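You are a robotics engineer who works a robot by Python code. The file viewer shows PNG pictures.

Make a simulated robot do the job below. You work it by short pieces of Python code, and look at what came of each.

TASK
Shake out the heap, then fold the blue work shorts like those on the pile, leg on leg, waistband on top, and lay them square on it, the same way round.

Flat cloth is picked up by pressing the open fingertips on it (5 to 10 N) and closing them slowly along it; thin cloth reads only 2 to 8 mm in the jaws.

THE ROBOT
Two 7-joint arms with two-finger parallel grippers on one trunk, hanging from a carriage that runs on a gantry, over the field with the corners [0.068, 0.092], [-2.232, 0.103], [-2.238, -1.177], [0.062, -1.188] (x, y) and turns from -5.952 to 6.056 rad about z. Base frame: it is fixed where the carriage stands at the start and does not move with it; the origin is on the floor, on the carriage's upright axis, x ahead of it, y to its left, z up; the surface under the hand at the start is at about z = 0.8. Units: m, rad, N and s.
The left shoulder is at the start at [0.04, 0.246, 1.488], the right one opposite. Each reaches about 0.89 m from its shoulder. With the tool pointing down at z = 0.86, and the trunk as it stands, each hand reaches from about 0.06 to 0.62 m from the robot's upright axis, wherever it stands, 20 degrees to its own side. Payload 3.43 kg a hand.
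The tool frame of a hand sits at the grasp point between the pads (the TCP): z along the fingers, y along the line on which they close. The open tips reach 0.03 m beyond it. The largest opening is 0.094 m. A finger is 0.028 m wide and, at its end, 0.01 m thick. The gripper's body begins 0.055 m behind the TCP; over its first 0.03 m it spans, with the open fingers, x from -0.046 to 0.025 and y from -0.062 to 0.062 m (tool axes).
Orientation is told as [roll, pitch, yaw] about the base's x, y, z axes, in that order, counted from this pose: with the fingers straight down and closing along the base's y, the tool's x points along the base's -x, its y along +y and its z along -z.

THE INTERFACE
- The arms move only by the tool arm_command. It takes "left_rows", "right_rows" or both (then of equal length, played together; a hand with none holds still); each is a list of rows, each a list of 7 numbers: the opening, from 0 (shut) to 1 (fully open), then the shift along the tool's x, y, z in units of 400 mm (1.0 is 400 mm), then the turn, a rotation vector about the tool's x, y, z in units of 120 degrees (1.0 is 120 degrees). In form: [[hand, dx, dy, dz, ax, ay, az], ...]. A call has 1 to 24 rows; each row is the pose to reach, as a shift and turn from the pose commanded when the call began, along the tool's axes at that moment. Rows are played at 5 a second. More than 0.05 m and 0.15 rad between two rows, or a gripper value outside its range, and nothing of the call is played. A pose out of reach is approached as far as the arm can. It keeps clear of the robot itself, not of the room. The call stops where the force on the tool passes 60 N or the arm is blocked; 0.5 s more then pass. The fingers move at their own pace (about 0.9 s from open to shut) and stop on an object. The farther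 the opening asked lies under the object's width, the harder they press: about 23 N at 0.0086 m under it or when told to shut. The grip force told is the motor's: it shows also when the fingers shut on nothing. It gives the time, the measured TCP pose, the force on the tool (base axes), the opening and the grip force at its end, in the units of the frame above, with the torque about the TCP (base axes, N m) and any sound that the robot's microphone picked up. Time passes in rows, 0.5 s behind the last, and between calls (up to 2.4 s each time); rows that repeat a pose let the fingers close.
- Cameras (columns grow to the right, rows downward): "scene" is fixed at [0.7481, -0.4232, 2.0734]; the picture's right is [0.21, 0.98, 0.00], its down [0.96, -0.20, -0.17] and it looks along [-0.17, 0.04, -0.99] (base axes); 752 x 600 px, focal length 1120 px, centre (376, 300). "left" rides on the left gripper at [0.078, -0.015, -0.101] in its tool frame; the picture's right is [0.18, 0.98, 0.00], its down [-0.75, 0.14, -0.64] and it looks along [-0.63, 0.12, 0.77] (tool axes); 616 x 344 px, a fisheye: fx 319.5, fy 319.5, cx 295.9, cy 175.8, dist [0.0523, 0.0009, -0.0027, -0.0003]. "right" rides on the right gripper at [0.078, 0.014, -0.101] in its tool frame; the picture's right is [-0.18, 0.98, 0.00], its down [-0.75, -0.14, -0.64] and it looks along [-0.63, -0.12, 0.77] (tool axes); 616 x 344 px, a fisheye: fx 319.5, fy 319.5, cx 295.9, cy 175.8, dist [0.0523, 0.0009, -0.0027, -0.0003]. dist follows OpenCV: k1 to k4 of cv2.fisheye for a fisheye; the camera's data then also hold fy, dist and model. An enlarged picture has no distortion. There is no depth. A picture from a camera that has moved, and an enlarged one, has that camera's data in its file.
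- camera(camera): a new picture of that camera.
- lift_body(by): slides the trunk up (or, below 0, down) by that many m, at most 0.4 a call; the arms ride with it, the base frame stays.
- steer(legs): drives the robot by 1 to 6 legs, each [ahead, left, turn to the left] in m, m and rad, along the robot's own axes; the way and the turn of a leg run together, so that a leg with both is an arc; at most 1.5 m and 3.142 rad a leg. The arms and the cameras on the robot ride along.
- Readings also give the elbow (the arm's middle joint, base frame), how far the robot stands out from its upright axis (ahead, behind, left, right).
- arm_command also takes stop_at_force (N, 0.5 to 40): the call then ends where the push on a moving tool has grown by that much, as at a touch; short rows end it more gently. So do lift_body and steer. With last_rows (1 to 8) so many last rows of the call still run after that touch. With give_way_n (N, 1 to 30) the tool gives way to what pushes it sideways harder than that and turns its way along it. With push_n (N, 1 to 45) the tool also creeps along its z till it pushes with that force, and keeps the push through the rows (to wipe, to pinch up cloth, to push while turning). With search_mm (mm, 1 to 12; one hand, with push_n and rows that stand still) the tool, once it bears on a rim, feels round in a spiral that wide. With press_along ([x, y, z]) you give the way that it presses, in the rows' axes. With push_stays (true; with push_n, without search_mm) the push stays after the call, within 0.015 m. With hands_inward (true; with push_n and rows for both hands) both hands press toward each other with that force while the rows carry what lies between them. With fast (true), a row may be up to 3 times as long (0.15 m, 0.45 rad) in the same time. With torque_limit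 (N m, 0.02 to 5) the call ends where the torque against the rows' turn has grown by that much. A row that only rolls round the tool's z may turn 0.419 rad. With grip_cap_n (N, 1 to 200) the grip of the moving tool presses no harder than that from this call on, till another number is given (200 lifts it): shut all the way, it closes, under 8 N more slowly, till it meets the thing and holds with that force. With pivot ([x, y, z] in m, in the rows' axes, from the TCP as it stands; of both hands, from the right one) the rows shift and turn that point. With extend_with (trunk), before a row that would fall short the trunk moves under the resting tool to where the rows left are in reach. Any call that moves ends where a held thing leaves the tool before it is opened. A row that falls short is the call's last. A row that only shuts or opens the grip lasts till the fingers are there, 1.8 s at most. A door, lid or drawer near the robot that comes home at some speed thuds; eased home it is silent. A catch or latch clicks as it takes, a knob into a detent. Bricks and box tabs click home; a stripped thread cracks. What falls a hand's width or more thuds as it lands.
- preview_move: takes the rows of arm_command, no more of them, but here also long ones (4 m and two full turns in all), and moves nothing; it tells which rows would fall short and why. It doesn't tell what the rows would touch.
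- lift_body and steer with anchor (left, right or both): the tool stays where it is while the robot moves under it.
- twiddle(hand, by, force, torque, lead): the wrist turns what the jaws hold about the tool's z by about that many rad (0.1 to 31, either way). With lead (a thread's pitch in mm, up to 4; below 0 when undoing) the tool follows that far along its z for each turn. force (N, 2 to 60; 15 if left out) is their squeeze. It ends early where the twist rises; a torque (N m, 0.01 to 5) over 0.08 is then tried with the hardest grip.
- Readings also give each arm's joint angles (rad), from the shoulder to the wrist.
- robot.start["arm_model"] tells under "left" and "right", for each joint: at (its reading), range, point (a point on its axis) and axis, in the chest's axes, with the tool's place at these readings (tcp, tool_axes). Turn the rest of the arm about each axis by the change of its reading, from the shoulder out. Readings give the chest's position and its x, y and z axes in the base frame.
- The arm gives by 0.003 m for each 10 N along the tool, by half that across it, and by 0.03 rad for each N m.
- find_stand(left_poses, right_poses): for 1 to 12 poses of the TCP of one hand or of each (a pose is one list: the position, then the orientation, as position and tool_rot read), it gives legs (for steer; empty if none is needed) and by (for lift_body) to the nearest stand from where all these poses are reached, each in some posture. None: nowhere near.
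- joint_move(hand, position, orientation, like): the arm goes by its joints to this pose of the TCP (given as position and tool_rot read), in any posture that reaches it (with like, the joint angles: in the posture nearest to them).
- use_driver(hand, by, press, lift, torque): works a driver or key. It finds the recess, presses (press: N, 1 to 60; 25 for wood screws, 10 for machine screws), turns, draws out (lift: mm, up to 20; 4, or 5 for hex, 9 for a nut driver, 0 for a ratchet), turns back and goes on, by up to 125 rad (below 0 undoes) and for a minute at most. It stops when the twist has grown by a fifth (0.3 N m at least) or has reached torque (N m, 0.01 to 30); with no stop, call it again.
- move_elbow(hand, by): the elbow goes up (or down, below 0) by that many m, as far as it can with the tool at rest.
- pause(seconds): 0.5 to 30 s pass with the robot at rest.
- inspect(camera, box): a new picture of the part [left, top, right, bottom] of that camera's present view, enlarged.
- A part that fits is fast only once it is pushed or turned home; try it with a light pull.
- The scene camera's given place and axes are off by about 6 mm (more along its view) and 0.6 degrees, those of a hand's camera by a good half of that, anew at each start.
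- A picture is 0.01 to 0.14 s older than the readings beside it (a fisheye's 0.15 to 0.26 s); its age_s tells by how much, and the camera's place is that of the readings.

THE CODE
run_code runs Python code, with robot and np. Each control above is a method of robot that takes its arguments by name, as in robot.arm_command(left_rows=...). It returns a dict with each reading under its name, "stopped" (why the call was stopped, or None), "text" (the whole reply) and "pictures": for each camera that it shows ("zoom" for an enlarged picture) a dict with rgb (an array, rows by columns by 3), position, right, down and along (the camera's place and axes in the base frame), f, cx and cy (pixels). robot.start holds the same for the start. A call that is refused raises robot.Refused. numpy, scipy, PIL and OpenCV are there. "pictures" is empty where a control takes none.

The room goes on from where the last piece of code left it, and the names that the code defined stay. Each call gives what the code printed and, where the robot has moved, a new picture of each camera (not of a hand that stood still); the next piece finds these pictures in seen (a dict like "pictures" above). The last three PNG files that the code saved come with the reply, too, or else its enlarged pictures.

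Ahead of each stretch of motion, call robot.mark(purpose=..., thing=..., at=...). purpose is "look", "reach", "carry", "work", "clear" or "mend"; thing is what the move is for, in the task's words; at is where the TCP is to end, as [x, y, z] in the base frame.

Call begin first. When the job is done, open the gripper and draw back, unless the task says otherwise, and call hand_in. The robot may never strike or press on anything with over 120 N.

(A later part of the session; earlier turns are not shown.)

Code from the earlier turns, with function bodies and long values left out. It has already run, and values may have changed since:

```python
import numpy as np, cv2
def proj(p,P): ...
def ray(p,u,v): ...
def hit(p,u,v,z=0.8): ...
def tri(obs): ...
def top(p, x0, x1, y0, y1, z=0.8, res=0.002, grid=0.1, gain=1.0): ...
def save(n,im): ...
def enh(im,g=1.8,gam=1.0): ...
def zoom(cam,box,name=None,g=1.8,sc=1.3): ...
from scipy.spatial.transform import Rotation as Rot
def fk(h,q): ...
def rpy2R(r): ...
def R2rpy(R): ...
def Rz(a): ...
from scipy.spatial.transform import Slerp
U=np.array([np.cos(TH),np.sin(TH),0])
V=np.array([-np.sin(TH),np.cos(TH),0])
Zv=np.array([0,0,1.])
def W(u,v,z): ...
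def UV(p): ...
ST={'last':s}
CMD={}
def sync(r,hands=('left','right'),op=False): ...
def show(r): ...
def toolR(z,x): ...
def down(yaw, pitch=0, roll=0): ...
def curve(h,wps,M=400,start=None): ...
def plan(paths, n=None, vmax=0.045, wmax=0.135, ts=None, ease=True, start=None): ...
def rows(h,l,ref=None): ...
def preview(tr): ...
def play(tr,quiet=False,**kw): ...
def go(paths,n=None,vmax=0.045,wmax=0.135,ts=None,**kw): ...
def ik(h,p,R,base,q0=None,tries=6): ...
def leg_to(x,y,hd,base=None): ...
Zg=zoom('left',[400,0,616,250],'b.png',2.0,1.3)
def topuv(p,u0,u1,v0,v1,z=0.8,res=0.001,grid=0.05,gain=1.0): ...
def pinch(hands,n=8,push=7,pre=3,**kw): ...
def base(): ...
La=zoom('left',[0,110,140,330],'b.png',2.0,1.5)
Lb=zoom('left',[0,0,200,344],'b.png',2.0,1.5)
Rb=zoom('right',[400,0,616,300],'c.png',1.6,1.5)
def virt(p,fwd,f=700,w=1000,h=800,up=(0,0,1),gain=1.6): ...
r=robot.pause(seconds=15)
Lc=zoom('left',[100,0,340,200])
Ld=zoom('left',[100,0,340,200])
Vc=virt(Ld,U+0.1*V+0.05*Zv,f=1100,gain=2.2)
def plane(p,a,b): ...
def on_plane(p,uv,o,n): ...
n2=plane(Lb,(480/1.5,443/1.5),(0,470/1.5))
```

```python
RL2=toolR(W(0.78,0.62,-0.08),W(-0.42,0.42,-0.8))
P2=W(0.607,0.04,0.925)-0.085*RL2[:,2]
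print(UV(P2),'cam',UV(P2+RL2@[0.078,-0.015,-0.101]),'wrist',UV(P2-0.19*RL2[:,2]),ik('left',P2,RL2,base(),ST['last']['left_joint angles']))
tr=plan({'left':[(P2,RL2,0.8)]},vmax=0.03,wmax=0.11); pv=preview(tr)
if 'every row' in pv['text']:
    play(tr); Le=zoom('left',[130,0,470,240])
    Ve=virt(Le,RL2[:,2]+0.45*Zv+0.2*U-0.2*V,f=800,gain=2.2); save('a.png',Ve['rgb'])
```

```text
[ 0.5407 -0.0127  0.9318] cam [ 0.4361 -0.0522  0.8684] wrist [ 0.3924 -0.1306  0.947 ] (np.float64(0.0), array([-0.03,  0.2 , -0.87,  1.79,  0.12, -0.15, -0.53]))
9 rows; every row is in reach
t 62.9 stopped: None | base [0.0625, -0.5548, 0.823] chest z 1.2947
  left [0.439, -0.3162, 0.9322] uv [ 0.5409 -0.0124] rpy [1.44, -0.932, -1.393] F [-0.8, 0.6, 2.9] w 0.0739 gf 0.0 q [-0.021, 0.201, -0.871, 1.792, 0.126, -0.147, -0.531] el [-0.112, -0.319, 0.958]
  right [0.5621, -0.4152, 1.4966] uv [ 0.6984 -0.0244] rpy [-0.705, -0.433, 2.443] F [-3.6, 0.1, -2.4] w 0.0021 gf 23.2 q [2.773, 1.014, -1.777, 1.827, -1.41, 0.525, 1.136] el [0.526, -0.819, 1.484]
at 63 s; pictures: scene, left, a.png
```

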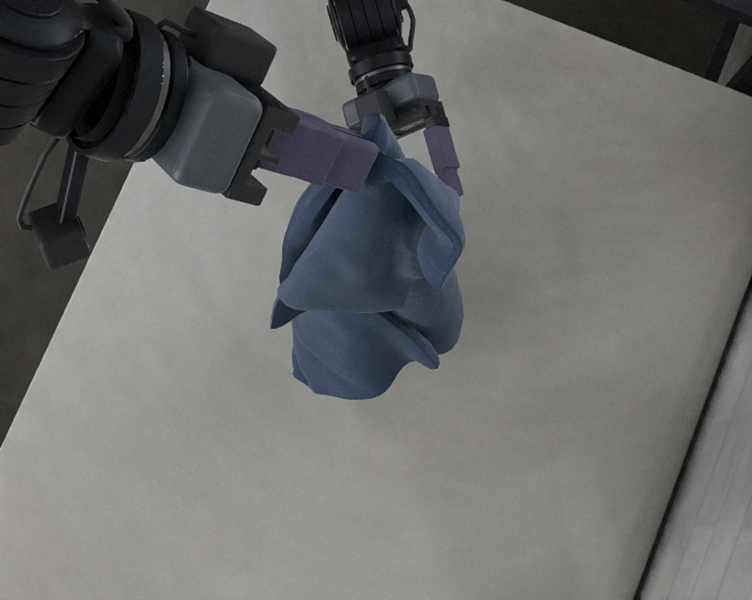

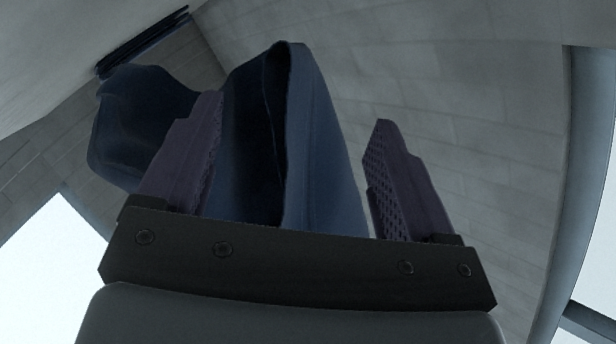

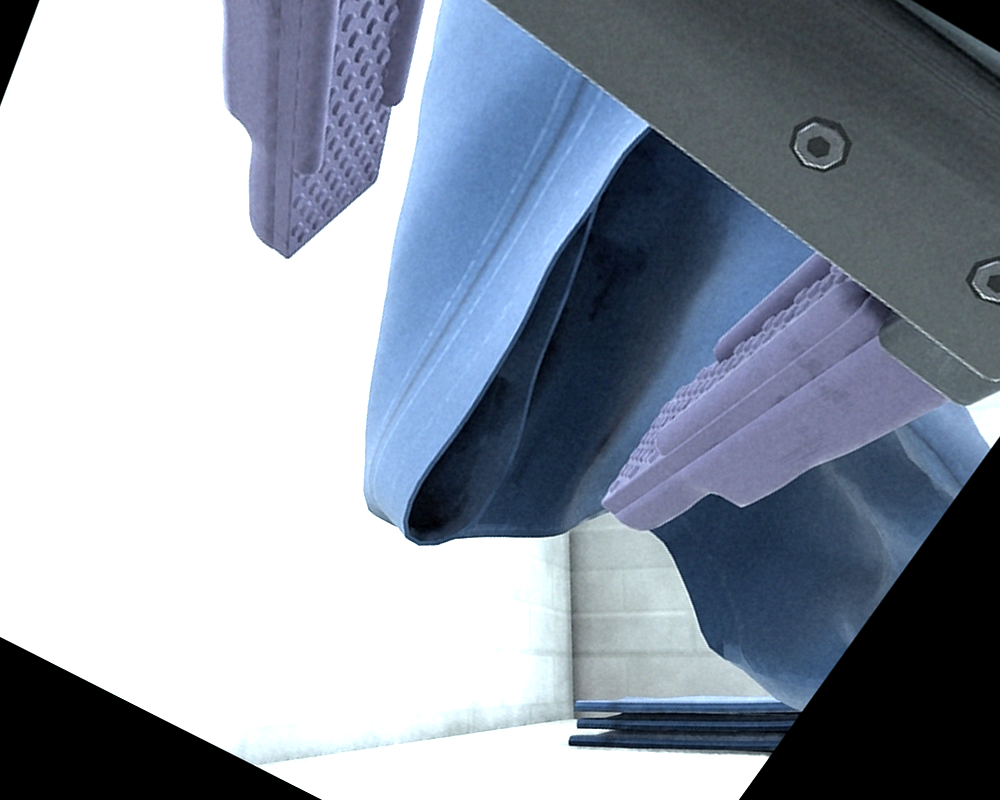

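```python
pL,RLc,_=CMD['left']
C,e=tri([(Vc,392,468),(Ve,423,545)]); print(UV(C),e,'tool',np.round(RLc.T@(C-pL),4))
C2,e=tri([(Vc,305,412),(Ve,372,512)]); print(UV(C2),e,'tool',np.round(RLc.T@(C2-pL),4))
def epi(pa,uva,pb,poly):
    # point on pa's ray whose picture in pb falls on the polyline
    best=None; poly=np.array(poly,float)
    dense=np.vstack([np.linspace(a,b,60) for a,b in zip(poly,poly[1:])])
    ts=np.arange(0.08,1.6,0.0005); X=pa['position']+ts[:,None]*ray(pa,*uva); uv=proj(pb,X)
    d=np.linalg.norm(uv[:,None]-dense[None],axis=2).min(1); i=d.argmin(); return X[i],round(d[i],1)
edge=[(405,525),(418,485),(478,395),(520,330),(550,262),(590,205),(622,152),(648,128)]
for uv in [(383,450),(398,415),(440,360),(490,288)]:
    X,d=epi(Vc,uv,Ve,edge); print('edge',UV(X),d,np.round(RLc.T@(X-pL),4))
edge2=[(445,540),(490,510),(515,460),(530,380),(560,290),(595,210)]
for uv in [(430,452),(455,420),(485,370)]:
    X,d=epi(Vc,uv,Ve,edge2); print('edge2',UV(X),d,np.round(RLc.T@(X-pL),4))
seam=[(372,470),(390,425),(440,335),(490,255),(545,155),(588,80)]
for uv in [(320,355),(380,255),(440,170)]:
    X,d=epi(Vc,uv,Ve,seam); print('seam',UV(X),d,np.round(RLc.T@(X-pL),4))
```

```text
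[0.6118 0.0447 0.8996] [array([ 1.8, -3.2]), array([-1.8,  3.3])] tool [ 0.0204 -0.0141  0.0937]
[0.6345 0.0743 0.9147] [array([ 1. , -1.7]), array([-1. ,  1.7])] tool [0.0113 0.0038 0.1286]
edge [0.6046 0.046  0.9034] 4.5 [ 0.0209 -0.0077  0.0886]
edge [0.6032 0.042  0.9121] 0.2 [ 0.0128 -0.0046  0.0843]
edge [0.6018 0.0312 0.9256] 0.4 [-0.002  -0.003   0.0754]
edge [0.6032 0.0189 0.9436] 0.7 [-0.0223 -0.0012  0.0675]
edge2 [0.6122 0.0354 0.9029] 0.1 [ 0.0136 -0.0185  0.088 ]
edge2 [0.6235 0.0305 0.9114] 0.3 [-0.     -0.0219  0.093 ]
edge2 [0.6198 0.0221 0.9245] 0.2 [-0.0125 -0.0181  0.0839]
seam [0.6269 0.0683 0.9295] 0.3 [1.000e-04 1.210e-02 1.177e-01]
seam [0.6232 0.051  0.9561] 0.3 [-0.0271  0.0181  0.102 ]
seam [0.6212 0.0344 0.9784] 0.8 [-0.0512  0.0212  0.0883]
at 63 s; pictures: none, as the robot has not moved
```

```python
Pg=pL+RLc@[0.0,-0.004,0.098]
robot.mark(purpose='reach',thing='free waistband corner of the shorts',at=list(map(float,Pg)))
tr=plan({'left':[(Pg,RLc,0.75)]},n=6); tr['left']+=[(Pg,RLc,o) for o in (0.55,0.35,0.15,0,0,0)]
play(tr)
Lf=zoom('left',[160,0,440,230],'a.png',2.2,1.4)
```

```text
t 71.8 stopped: None | base [0.0625, -0.5549, 0.823] chest z 1.2947
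  left [0.5358, -0.3131, 0.9213] uv [0.6189 0.0449] rpy [1.44, -0.934, -1.393] F [-2.5, 0.1, 2.2] w 0.009 gf 11.6 q [0.168, -0.019, -0.871, 1.454, 0.106, -0.096, -0.518] el [-0.014, -0.323, 0.965]
  right [0.5621, -0.4152, 1.4966] uv [ 0.6984 -0.0244] rpy [-0.705, -0.433, 2.443] F [-3.4, 0.2, -2.7] w 0.0021 gf 22.9 q [2.773, 1.014, -1.777, 1.827, -1.41, 0.525, 1.136] el [0.526, -0.82, 1.484]
at 72 s; pictures: scene, left, a.png
```

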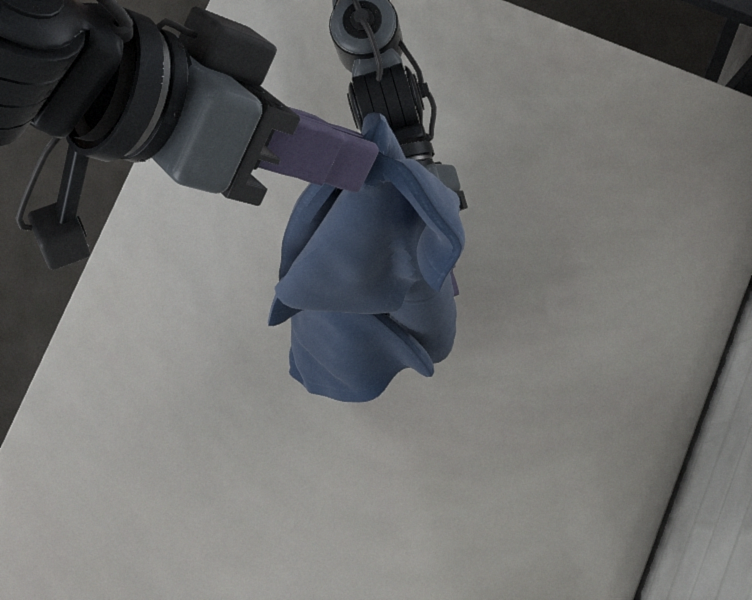

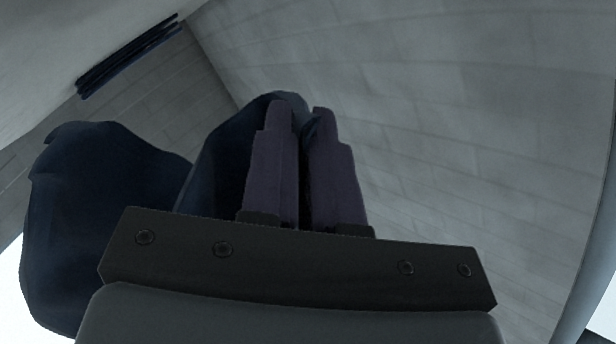

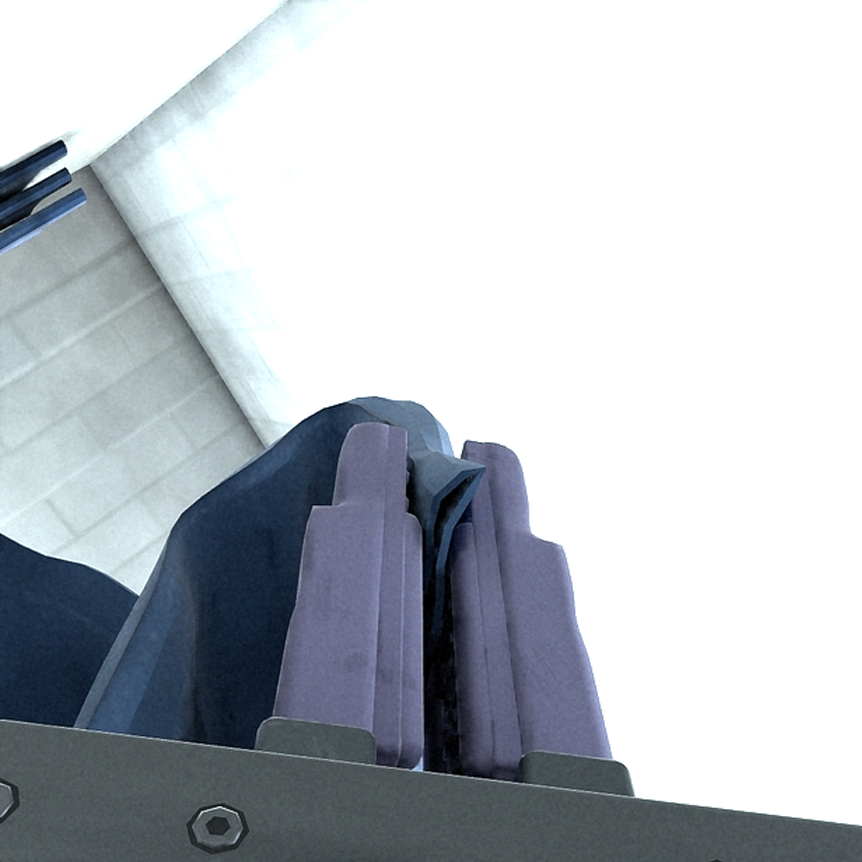

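```python
RLh=toolR(W(0.3,0.55,-0.78),W(-1,0.1,-0.2))
PLh=W(0.52,0.08,1.41)
RRs=down(110,55)
robot.mark(purpose='work',thing='hang the shorts by the waistband',at=list(map(float,PLh)))
mid=Slerp([0,1],Rot.from_matrix([CMD['left'][1],RLh]))(0.45).as_matrix()
midR=Slerp([0,1],Rot.from_matrix([CMD['right'][1],RRs]))(0.45).as_matrix()
tr=plan({'left':[(W(0.50,0.06,1.12),mid,0),(PLh,RLh,0)],'right':[(W(0.82,-0.03,1.34),midR,0),(W(0.78,-0.06,1.06),RRs,0)]},vmax=0.035,wmax=0.11); pv=preview(tr)
if 'every row' in pv['text']: play(tr)
```

```text
18 rows; every row is in reach
t 77.5 stopped: None | base [0.0625, -0.5549, 0.823] chest z 1.2945
  left [0.4743, -0.2289, 1.4095] uv [0.5206 0.0795] rpy [0.632, -0.264, -0.752] F [0.5, 0.1, -2.8] w 0.0083 gf 23.1 q [2.501, 0.077, -1.761, 1.452, -1.215, 0.335, 1.595] el [0.057, -0.209, 1.564]
  right [0.6071, -0.4914, 1.0567] uv [ 0.7786 -0.0618] rpy [-0.014, -0.963, 1.925] F [-1.2, -0.8, -1.7] w 0.0021 gf 22.5 q [2.014, 1.73, -2.203, 2.049, -0.684, 0.492, 0.948] el [0.509, -0.937, 1.266]
at 78 s; pictures: scene, right, left
```

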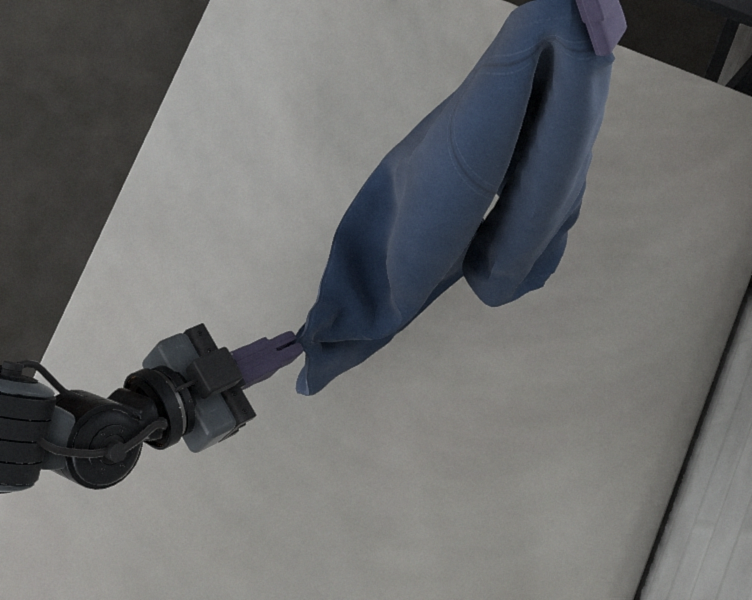

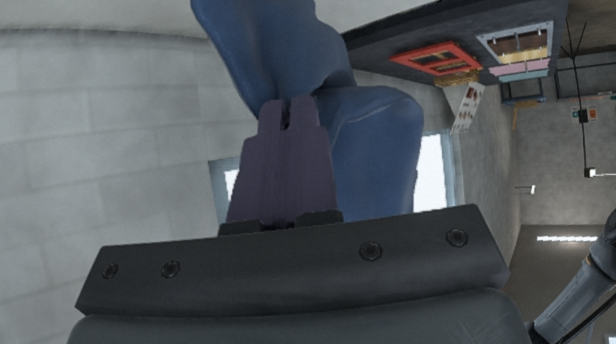

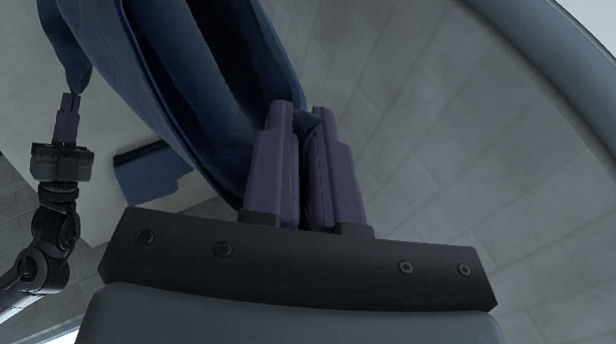

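```python
robot.mark(purpose='clear',thing='side seam of the shorts',at=list(map(float,CMD['right'][0])))
p,R,_=CMD['right']
play({'right':[(p,R,0.4),(p,R,0.75),(p,R,0.75)]})
r=robot.pause(seconds=10); show(r)
Rc=zoom('right',[120,0,500,240])
Vr=virt(Rc,-0.75*U+0.66*V,f=650,gain=2.0); save('a.png',Vr['rgb'])
Sd=zoom('scene',[380,0,700,330],'b.png',2.2,1.4)
```

```text
t 79.6 stopped: None | base [0.0625, -0.5549, 0.823] chest z 1.2945
  left [0.4745, -0.2288, 1.4096] uv [0.5207 0.0797] rpy [0.632, -0.265, -0.752] F [-0.1, 0.3, -2.2] w 0.0083 gf 23.2 q [2.499, 0.077, -1.761, 1.452, -1.216, 0.333, 1.593] el [0.057, -0.209, 1.563]
  right [0.6071, -0.4907, 1.0567] uv [ 0.7782 -0.0612] rpy [-0.014, -0.963, 1.925] F [-0.4, -0.6, -1.6] w 0.0701 gf 0.1 q [2.014, 1.726, -2.203, 2.049, -0.682, 0.49, 0.949] el [0.509, -0.936, 1.266]
t 89.7 stopped: None | base [0.0625, -0.5549, 0.823] chest z 1.2945
  left [0.4745, -0.2288, 1.4096] uv [0.5207 0.0797] rpy [0.632, -0.265, -0.752] F [-0.1, 0.4, -2.3] w 0.0083 gf 23.4 q [2.499, 0.077, -1.761, 1.452, -1.215, 0.333, 1.593] el [0.057, -0.209, 1.563]
  right [0.6072, -0.4907, 1.0567] uv [ 0.7783 -0.0612] rpy [-0.014, -0.963, 1.925] F [-0.4, -0.6, -1.6] w 0.0701 gf 0.1 q [2.014, 1.726, -2.203, 2.049, -0.682, 0.49, 0.949] el [0.509, -0.936, 1.266]
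at 90 s; pictures: scene, right, a.png, b.png
```

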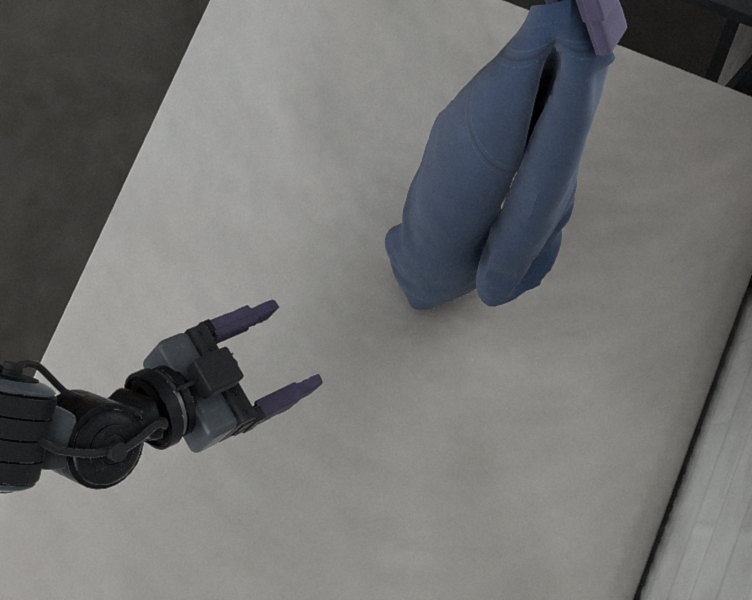

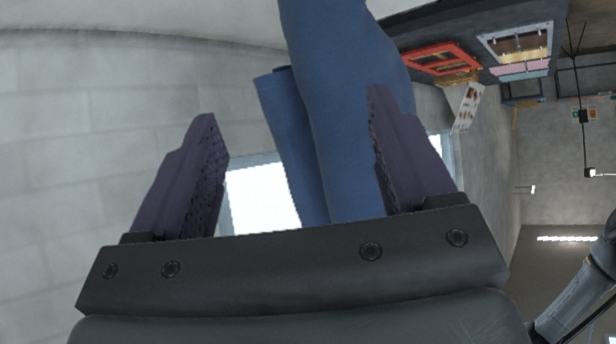

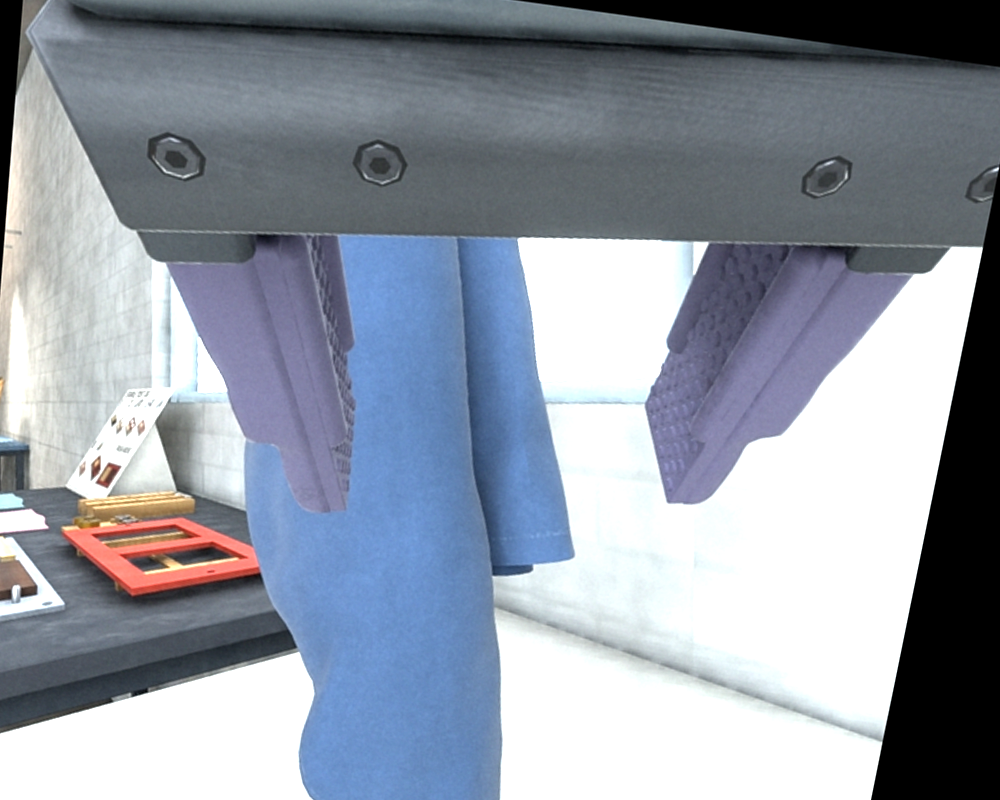

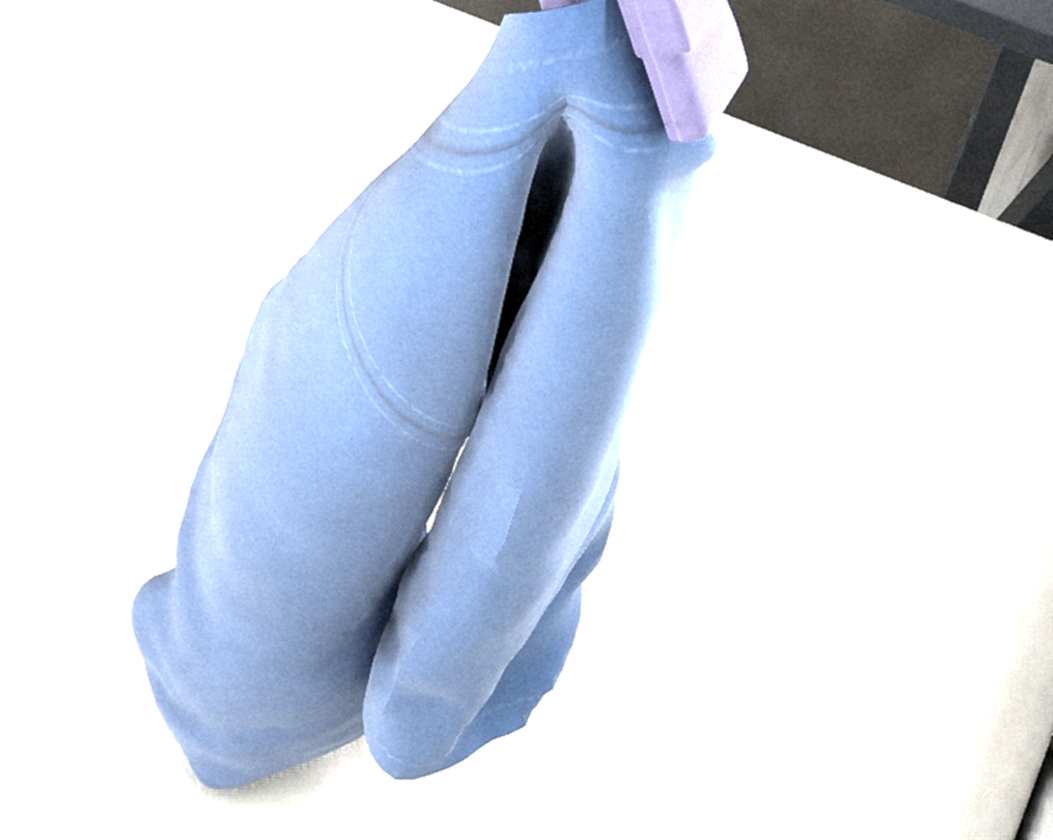

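```python
print([x for x in r['text'].split('\n') if 'allow' in x])
pL,RLc,_=CMD['left']
def spin(R,deg): return R@Rz(np.radians(deg))   # about tool z; negative = CCW seen from above
for a in [-90,-120,-150]:
  for P in [pL,W(0.56,0.06,1.42)]:
    tr=plan({'left':[((pL+P)/2,spin(RLc,a/2),0),(P,spin(RLc,a),0)]},wmax=0.13); print(a,end=' '); preview(tr)
# the other bench's height
Rv=zoom('right',[385,0,585,120],'a.png',1.8,1.5)
X,e=tri([(Zg,330/1.3,527/1.3),(Rb,202/1.5,328/1.5)]); print('red corner',UV(X),e)
X,e=tri([(Zg,508/1.3,274/1.3),(Rb,361/1.5,327/1.5)]); print('red corner',UV(X),e)
X,e=tri([(Zg,643/1.3,160/1.3),(Rb,419/1.5,349/1.5)]); print('plate corner',UV(X),e)
```

```text
[]
-90 14 rows; every row is in reach
-90 14 rows; every row is in reach
-120 17 rows; left hand would fall short: row 13, 14, 15, 16, 17 (row 13: joint 5, 7 at its end (1 is at the shoulder); short by 0.001 m and 0.14 rad; another posture of the arm reaches the last pose; with extend_with the robot looks for a place from which the rows are in reach)
-120 17 rows; left hand would fall short: row 13, 14, 15, 16, 17 (row 13: joint 5, 7 at its end (1 is at the shoulder); short by 0.004 m and 0.14 rad; another posture of the arm reaches the last pose; with extend_with the robot looks for a place from which the rows are in reach)
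-150 21 rows; left hand would fall short: row 13, 14, 15, 16, 17, 18, 19, 20, 21 (row 13: joint 5, 7 at its end (1 is at the shoulder); short by 0.001 m and 0.122 rad; another posture of the arm reaches the last pose; with extend_with the robot looks for a place from which the rows are in reach)
-150 21 rows; left hand would fall short: row 13, 14, 15, 16, 17, 18, 19, 20, 21 (row 13: joint 5, 7 at its end (1 is at the shoulder); short by 0.002 m and 0.122 rad; another posture of the arm reaches the last pose; with extend_with the robot looks for a place from which the rows are in reach)
red corner [0.1019 0.1824 0.8736] [array([-2. , -0.4]), array([-0. ,  0.7])]
red corner [ 0.2949 -0.0177  1.0501] [array([ 6.8, -5.2]), array([-1.6, -0.6])]
plate corner [-0.0635 -0.0245  0.7473] [array([-1.6, -2.4]), array([-1.3,  0.9])]
at 90 s; pictures: scene, a.png
```

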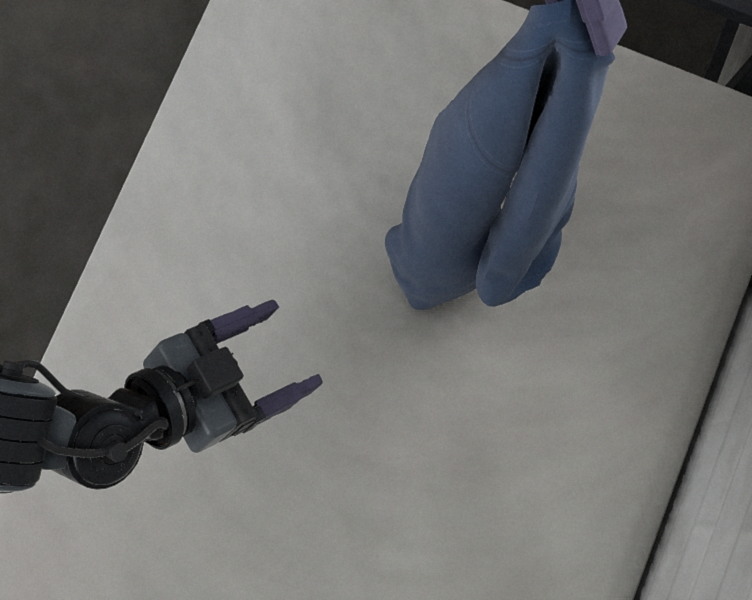

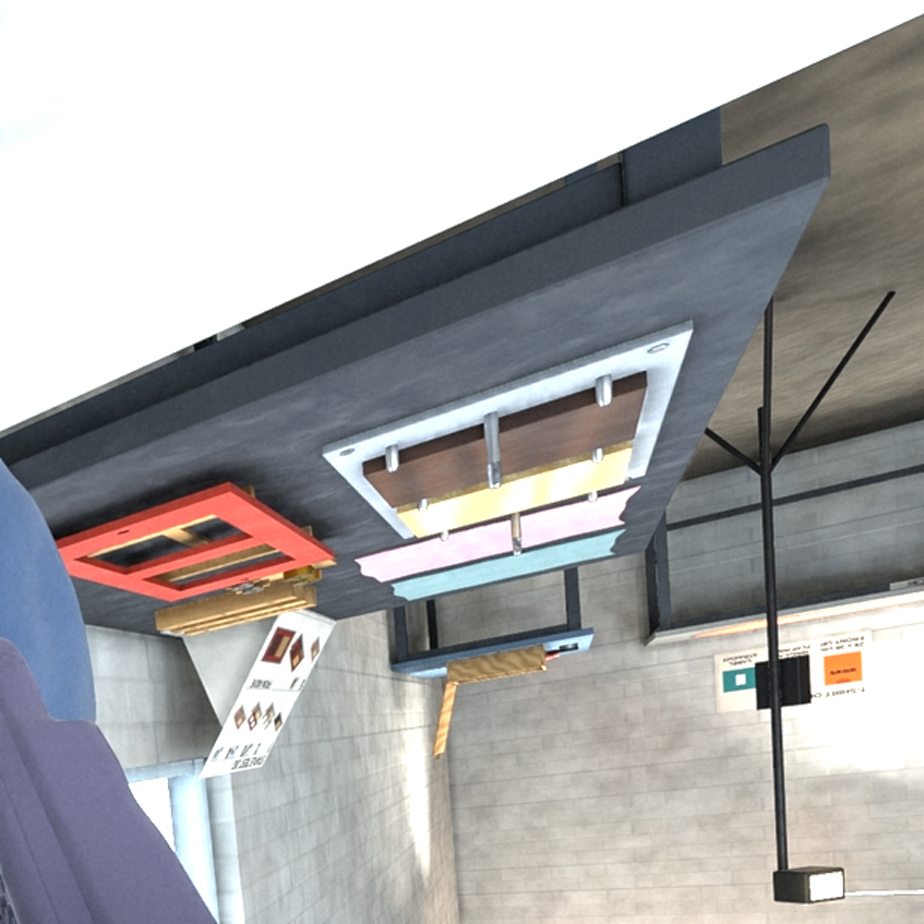

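```python
X,e=tri([(Rv,323/1.5,451/1.5),(Rb,419/1.5,349/1.5),(Zg,643/1.3,160/1.3)]); print('plate corner',UV(X),e)
X,e=tri([(Rv,228/1.5,484/1.5),(Rb,361/1.5,327/1.5),(Zg,508/1.3,274/1.3)]); print('red corner',UV(X),e)
X,e=tri([(Rv,829/1.5,177/1.5),(Rb,846/1.5,215/1.5)]); print('bench corner',UV(X),e)
for a in [90,110,130]:
  for P,zz in [(pL,None),(W(0.55,0.06,1.41),W(0,0.5,-0.85)),(W(0.55,0.06,1.41),W(0.1,0.35,-0.93))]:
    R1=Rz(np.radians(a))@RLc
    if zz is not None: R1=toolR(zz,R1[:,0])
    m=Slerp([0,1],Rot.from_matrix([RLc,R1]))(0.5).as_matrix()
    tr=plan({'left':[((pL+P)/2,m,0),(P,R1,0)]},wmax=0.13); print(a,end=' '); preview(tr)
```

```text
plate corner [ 0.0221 -0.0327  0.8238] [array([-3.7,  0.6]), array([-1.4,  0.4]), array([ 7.2, -8.9])]
red corner [0.0681 0.0235 0.8374] [array([-2. ,  0.6]), array([-1.7,  1.4]), array([ 0.2, -6.3])]
bench corner [ 0.1765 -0.2654  0.819 ] [array([ 2.7, -1. ]), array([-1.9,  0.1])]
90 14 rows; left hand would fall short: row 6, 7, 8, 9, 10, 11, 12, 13, 14 (row 6: the arm would meet the robot's body; short by 0.0 m and 0.122 rad; no clear posture reaches the last pose from here; with extend_with the robot looks for a place from which the rows are in reach)
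90 13 rows; left hand would fall short: row 11, 12, 13 (row 11: the arm would meet the robot's body; short by 0.003 m and 0.122 rad; the last pose is in reach with the trunk moved by 0.05 m; with extend_with the robot looks for a place from which the rows are in reach)
90 13 rows; left hand would fall short: row 11, 12, 13 (row 11: the arm would meet the robot's body; short by 0.002 m and 0.07 rad; the last pose is in reach with the trunk moved by 0.05 m; with extend_with the robot looks for a place from which the rows are in reach)
110 16 rows; left hand would fall short: row 6, 7, 8, 9, 10, 11, 12, 13, 14, 15, 16 (row 6: the arm would meet the robot's body; short by 0.0 m and 0.14 rad; no clear posture reaches the last pose from here; with extend_with the robot looks for a place from which the rows are in reach)
110 15 rows; left hand would fall short: row 12, 13, 14, 15 (row 12: the arm would meet the robot's body; short by 0.001 m and 0.07 rad; the last pose is in reach with the trunk moved by 0.1 m; with extend_with the robot looks for a place from which the rows are in reach)
110 15 rows; left hand would fall short: row 12, 13, 14, 15 (row 12: the arm would meet the robot's body; short by 0.001 m and 0.07 rad; the last pose is in reach with the trunk moved by 0.05 m; with extend_with the robot looks for a place from which the rows are in reach)
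130 19 rows; left hand would fall short: row 6, 7, 8, 9, 10, 11, 12, 13, 14, 15, 16, 17, 18, 19 (row 6: the arm would meet the robot's body; short by 0.0 m and 0.14 rad; no clear posture reaches the last pose from here; with extend_with the robot looks for a place from which the rows are in reach)
130 17 rows; left hand would fall short: row 13, 14, 15, 16, 17 (row 13: joint 5, 7 at its end (1 is at the shoulder); short by 0.002 m and 0.122 rad; the last pose is in reach with the trunk moved by 0.05 m; with extend_with the robot looks for a place from which the rows are in reach)
130 18 rows; left hand would fall short: row 15, 16, 17, 18 (row 15: joint 5, 7 at its end (1 is at the shoulder); short by 0.003 m and 0.175 rad; the last pose is in reach with the trunk moved by 0.05 m; with extend_with the robot looks for a place from which the rows are in reach)
at 90 s; pictures: scene
```

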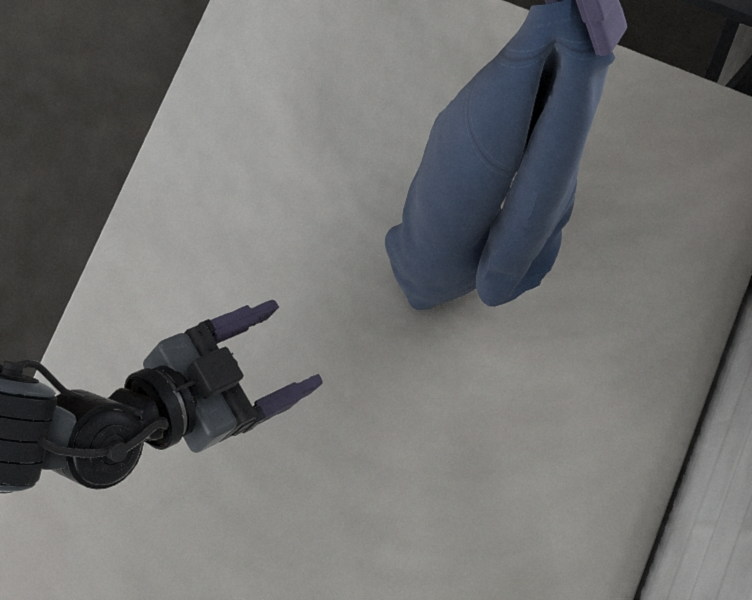

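```python
P=W(0.60,0.09,1.44); R1=toolR(W(0.3,0.5,-0.81),spin(RLc,-95)[:,0])
m=Slerp([0,1],Rot.from_matrix([RLc,R1]))(0.5).as_matrix()
robot.mark(purpose='work',thing='turn the hanging shorts to offer the second waistband corner',at=list(map(float,P)))
tr=plan({'left':[((pL+P)/2+[0,0,0.01],m,0),(P,R1,0)]},wmax=0.1); pv=preview(tr)
if 'every row' in pv['text']:
    play(tr); r=robot.pause(seconds=10)
    Rc=zoom('right',[120,0,500,240])
    Vr=virt(Rc,-0.7*U+0.7*V,f=650,gain=2.0); save('a.png',Vr['rgb'])
    Sd=zoom('scene',[330,0,700,400],'b.png',2.2,1.4)
```

```text
18 rows; every row is in reach
t 93.6 stopped: None | base [0.0625, -0.5549, 0.823] chest z 1.2941
  left [0.5461, -0.2658, 1.4399] uv [0.6007 0.0897] rpy [-0.365, -0.52, 1.082] F [-0.3, -0.7, -2.2] w 0.0074 gf 21.0 q [2.443, -0.269, -1.723, 0.834, -1.368, 0.454, 2.967] el [0.142, -0.287, 1.535]
  right [0.6072, -0.491, 1.0567] uv [ 0.7785 -0.0614] rpy [-0.014, -0.963, 1.925] F [-0.1, -2.0, -0.6] w 0.0701 gf 0.0 q [2.016, 1.728, -2.201, 2.049, -0.684, 0.492, 0.949] el [0.509, -0.936, 1.265]
at 104 s; pictures: scene, left, a.png, b.png
```

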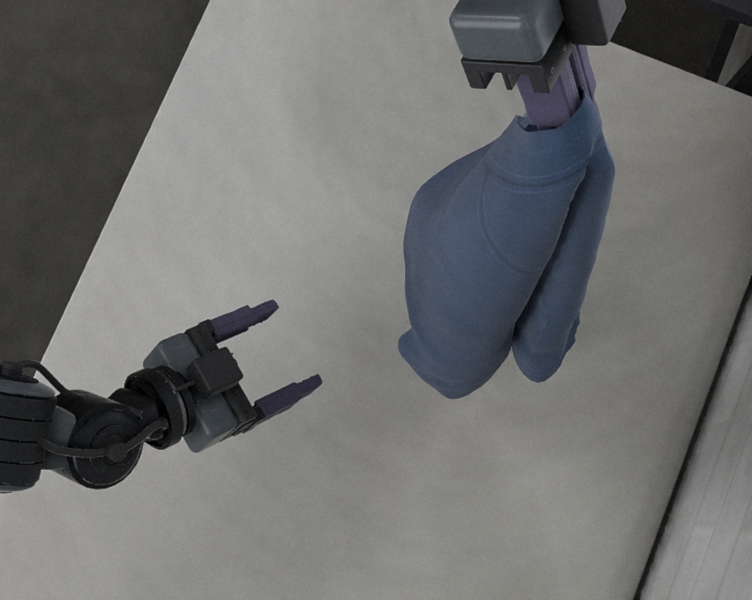

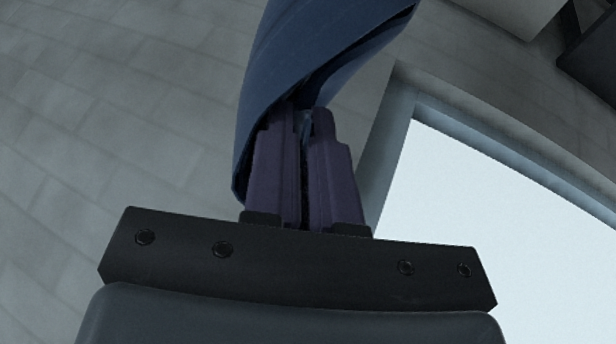

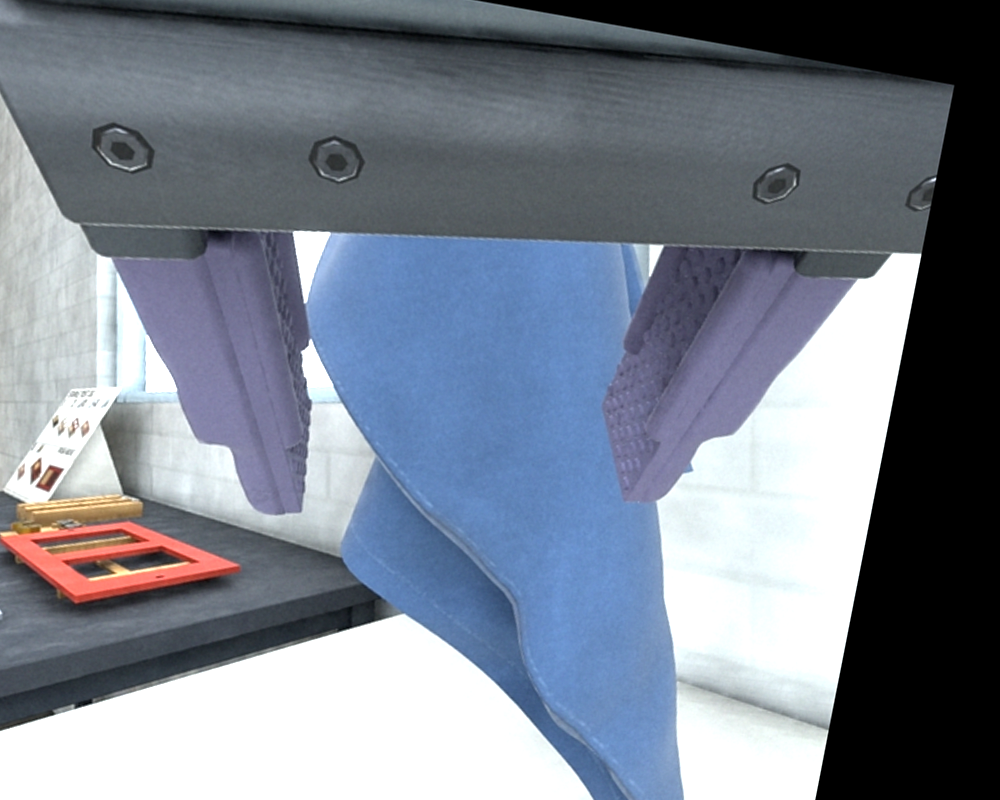

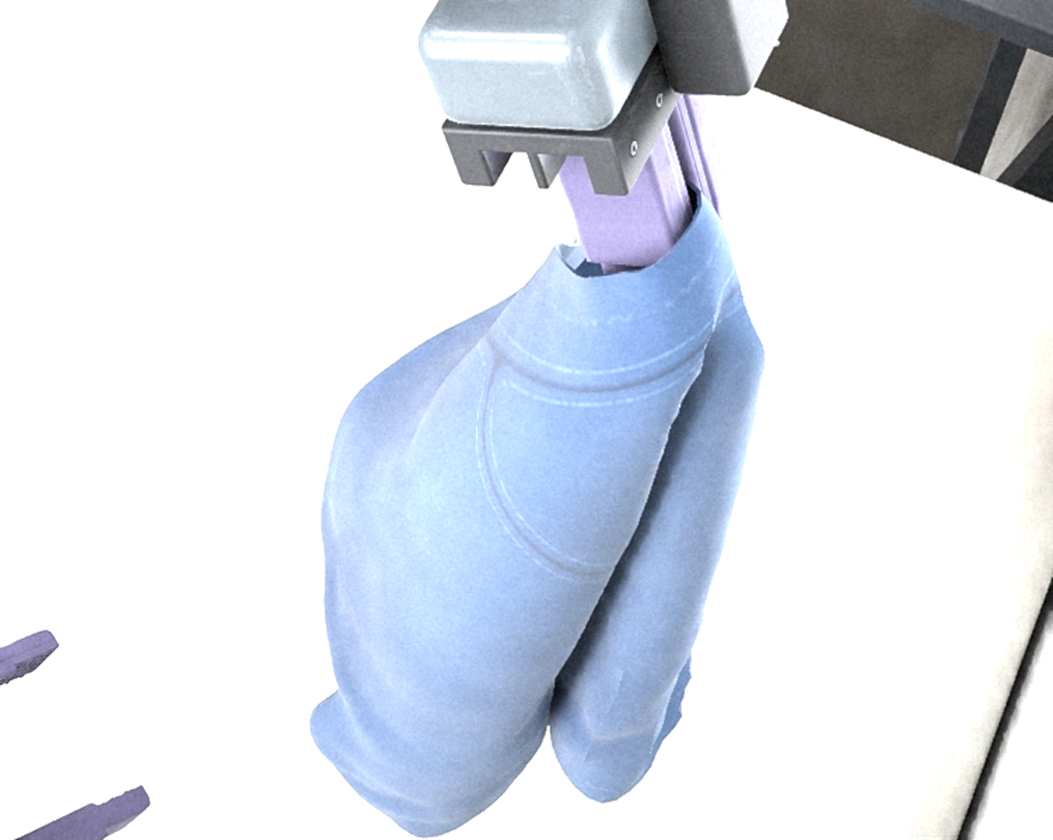

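```python
pL,Rn,_=CMD['left']
P=W(0.54,0.10,1.46); R2=toolR(W(0.05,0.58,-0.81),W(0.1,0.8,0.58))
print(Rot.from_matrix(RLh.T@R2).as_rotvec()*57.3)
robot.mark(purpose='mend',thing='turn the hanging shorts to free the second waistband corner',at=list(map(float,P)))
tr=plan({'left':[((pL+P)/2+[0,0,0.01],RLh,0),(P,R2,0)]},wmax=0.137); pv=preview(tr)
if 'every row' in pv['text']:
    play(tr); r=robot.pause(seconds=8)
    Rc=zoom('right',[120,0,500,240])
    Vr=virt(Rc,-0.8*U+0.6*V,f=650,gain=2.0); save('a.png',Vr['rgb'])
    Sd=zoom('scene',[300,0,700,400],'b.png',2.2,1.4)
```

```text
[11.73949766 11.60081721 97.1666435 ]
25 rows; left hand would fall short: row 15, 16, 17, 18, 19, 20, 21, 22, 23, 24 (row 15: the arm would meet the robot's body; short by 0.002 m and 0.105 rad; the last pose is in reach with the trunk moved by 0.05 m; with extend_with the robot looks for a place from which the rows are in reach)
at 105 s; pictures: scene
```

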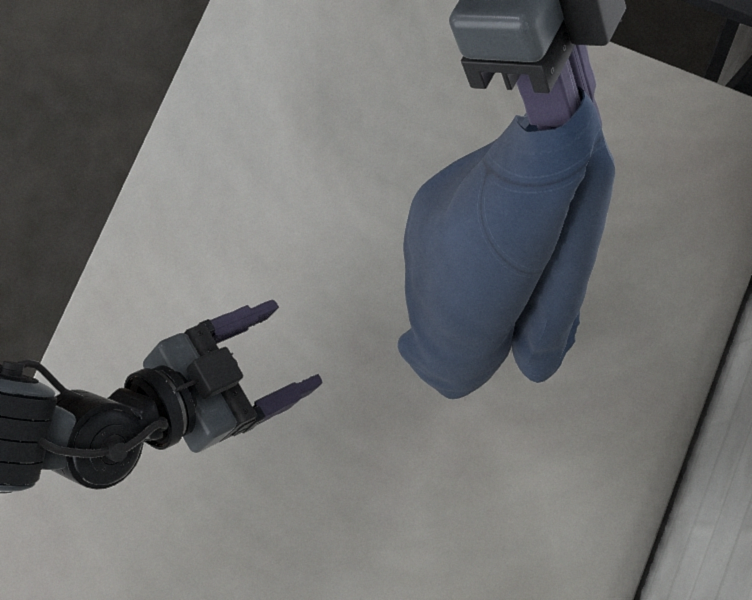

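```python
for P,z2 in [(W(0.54,0.10,1.44),W(0.25,0.62,-0.74)),(W(0.54,0.10,1.44),W(0.35,0.6,-0.72)),(W(0.52,0.10,1.44),W(0.15,0.68,-0.72))]:
    R2=toolR(z2,W(0.2,0.7,0.58)); Rm=toolR(W(0.33,0.58,-0.74),RLh[:,0])
    tr=plan({'left':[((pL+P)/2,Rm,0),(P,R2,0)]},wmax=0.138); pv=preview(tr)
```

```text
26 rows; left hand would fall short: row 21, 22, 23, 24 (row 21: joint 5, 7 at its end (1 is at the shoulder); short by 0.001 m and 3.037 rad; another posture of the arm reaches the last pose; with extend_with the robot looks for a place from which the rows are in reach)
26 rows; left hand would fall short: row 21, 22, 23, 24 (row 21: joint 5, 7 at its end (1 is at the shoulder); short by 0.002 m and 3.019 rad; another posture of the arm reaches the last pose; with extend_with the robot looks for a place from which the rows are in reach)
26 rows; left hand would fall short: row 21, 22, 23, 24 (row 21: joint 5, 7 at its end (1 is at the shoulder); short by 0.003 m and 3.054 rad; another posture of the arm reaches the last pose; with extend_with the robot looks for a place from which the rows are in reach)
at 107 s; pictures: scene
```

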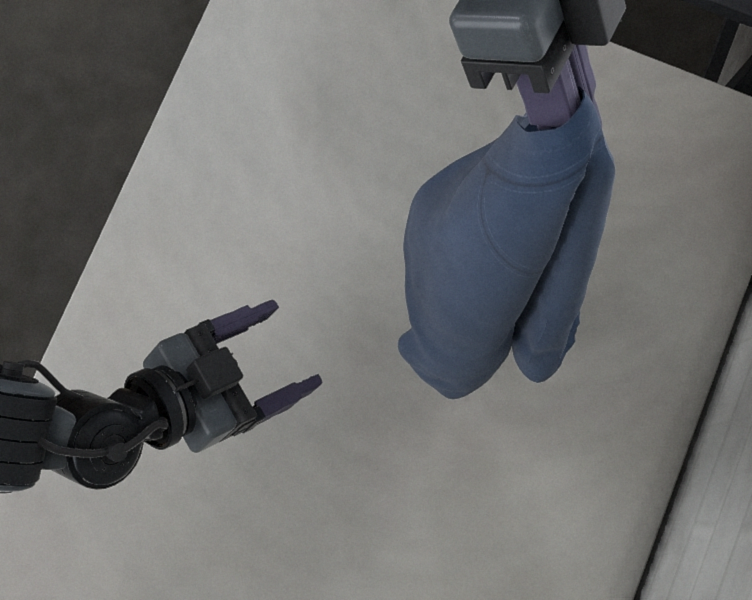

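```python
def rows(h,l,ref=None):
    p0,Rr,_=ref or CMD[h]; out=[]; pv=np.zeros(3)
    for p,R,o in l:
        w=Rot.from_matrix(Rr.T@R).as_rotvec(); a=np.linalg.norm(w)
        if a>1e-6:
            w2=w/a*(a-2*np.pi)
            if np.linalg.norm(w2-pv)<np.linalg.norm(w-pv): w=w2
        pv=w; out.append([float(o)]+list(map(float,Rr.T@(p-p0)/0.4))+list(map(float,w/np.radians(120))))
    return out
P=W(0.54,0.10,1.44); R2=toolR(W(0.22,0.62,-0.75),W(0.2,0.7,0.58))
tr=plan({'left':[((pL+P)/2,Rm,0),(P,R2,0)]},wmax=0.138); pv=preview(tr)
if 'every row' in pv['text']:
    play(tr); r=robot.pause(seconds=8)
    Rc=zoom('right',[120,0,500,240])
    Vr=virt(Rc,-0.8*U+0.6*V,f=650,gain=2.0); save('a.png',Vr['rgb'])
    Sd=zoom('scene',[300,0,700,400],'b.png',2.2,1.4)
```

```text
26 rows; every row is in reach
t 116.1 stopped: None | base [0.0625, -0.5549, 0.823] chest z 1.2942
  left [0.5027, -0.2231, 1.4404] uv [0.5407 0.1004] rpy [0.045, 0.719, -2.447] F [1.4, -0.8, -2.1] w 0.0074 gf 22.1 q [2.702, -0.12, -2.072, 1.295, -0.993, 0.56, -0.161] el [0.068, -0.29, 1.589]
  right [0.6072, -0.4909, 1.0567] uv [ 0.7784 -0.0613] rpy [-0.014, -0.963, 1.925] F [-1.4, -0.3, 0.0] w 0.0701 gf 0.1 q [2.016, 1.728, -2.201, 2.049, -0.684, 0.492, 0.949] el [0.509, -0.936, 1.265]
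at 124 s; pictures: scene, left, a.png, b.png
```

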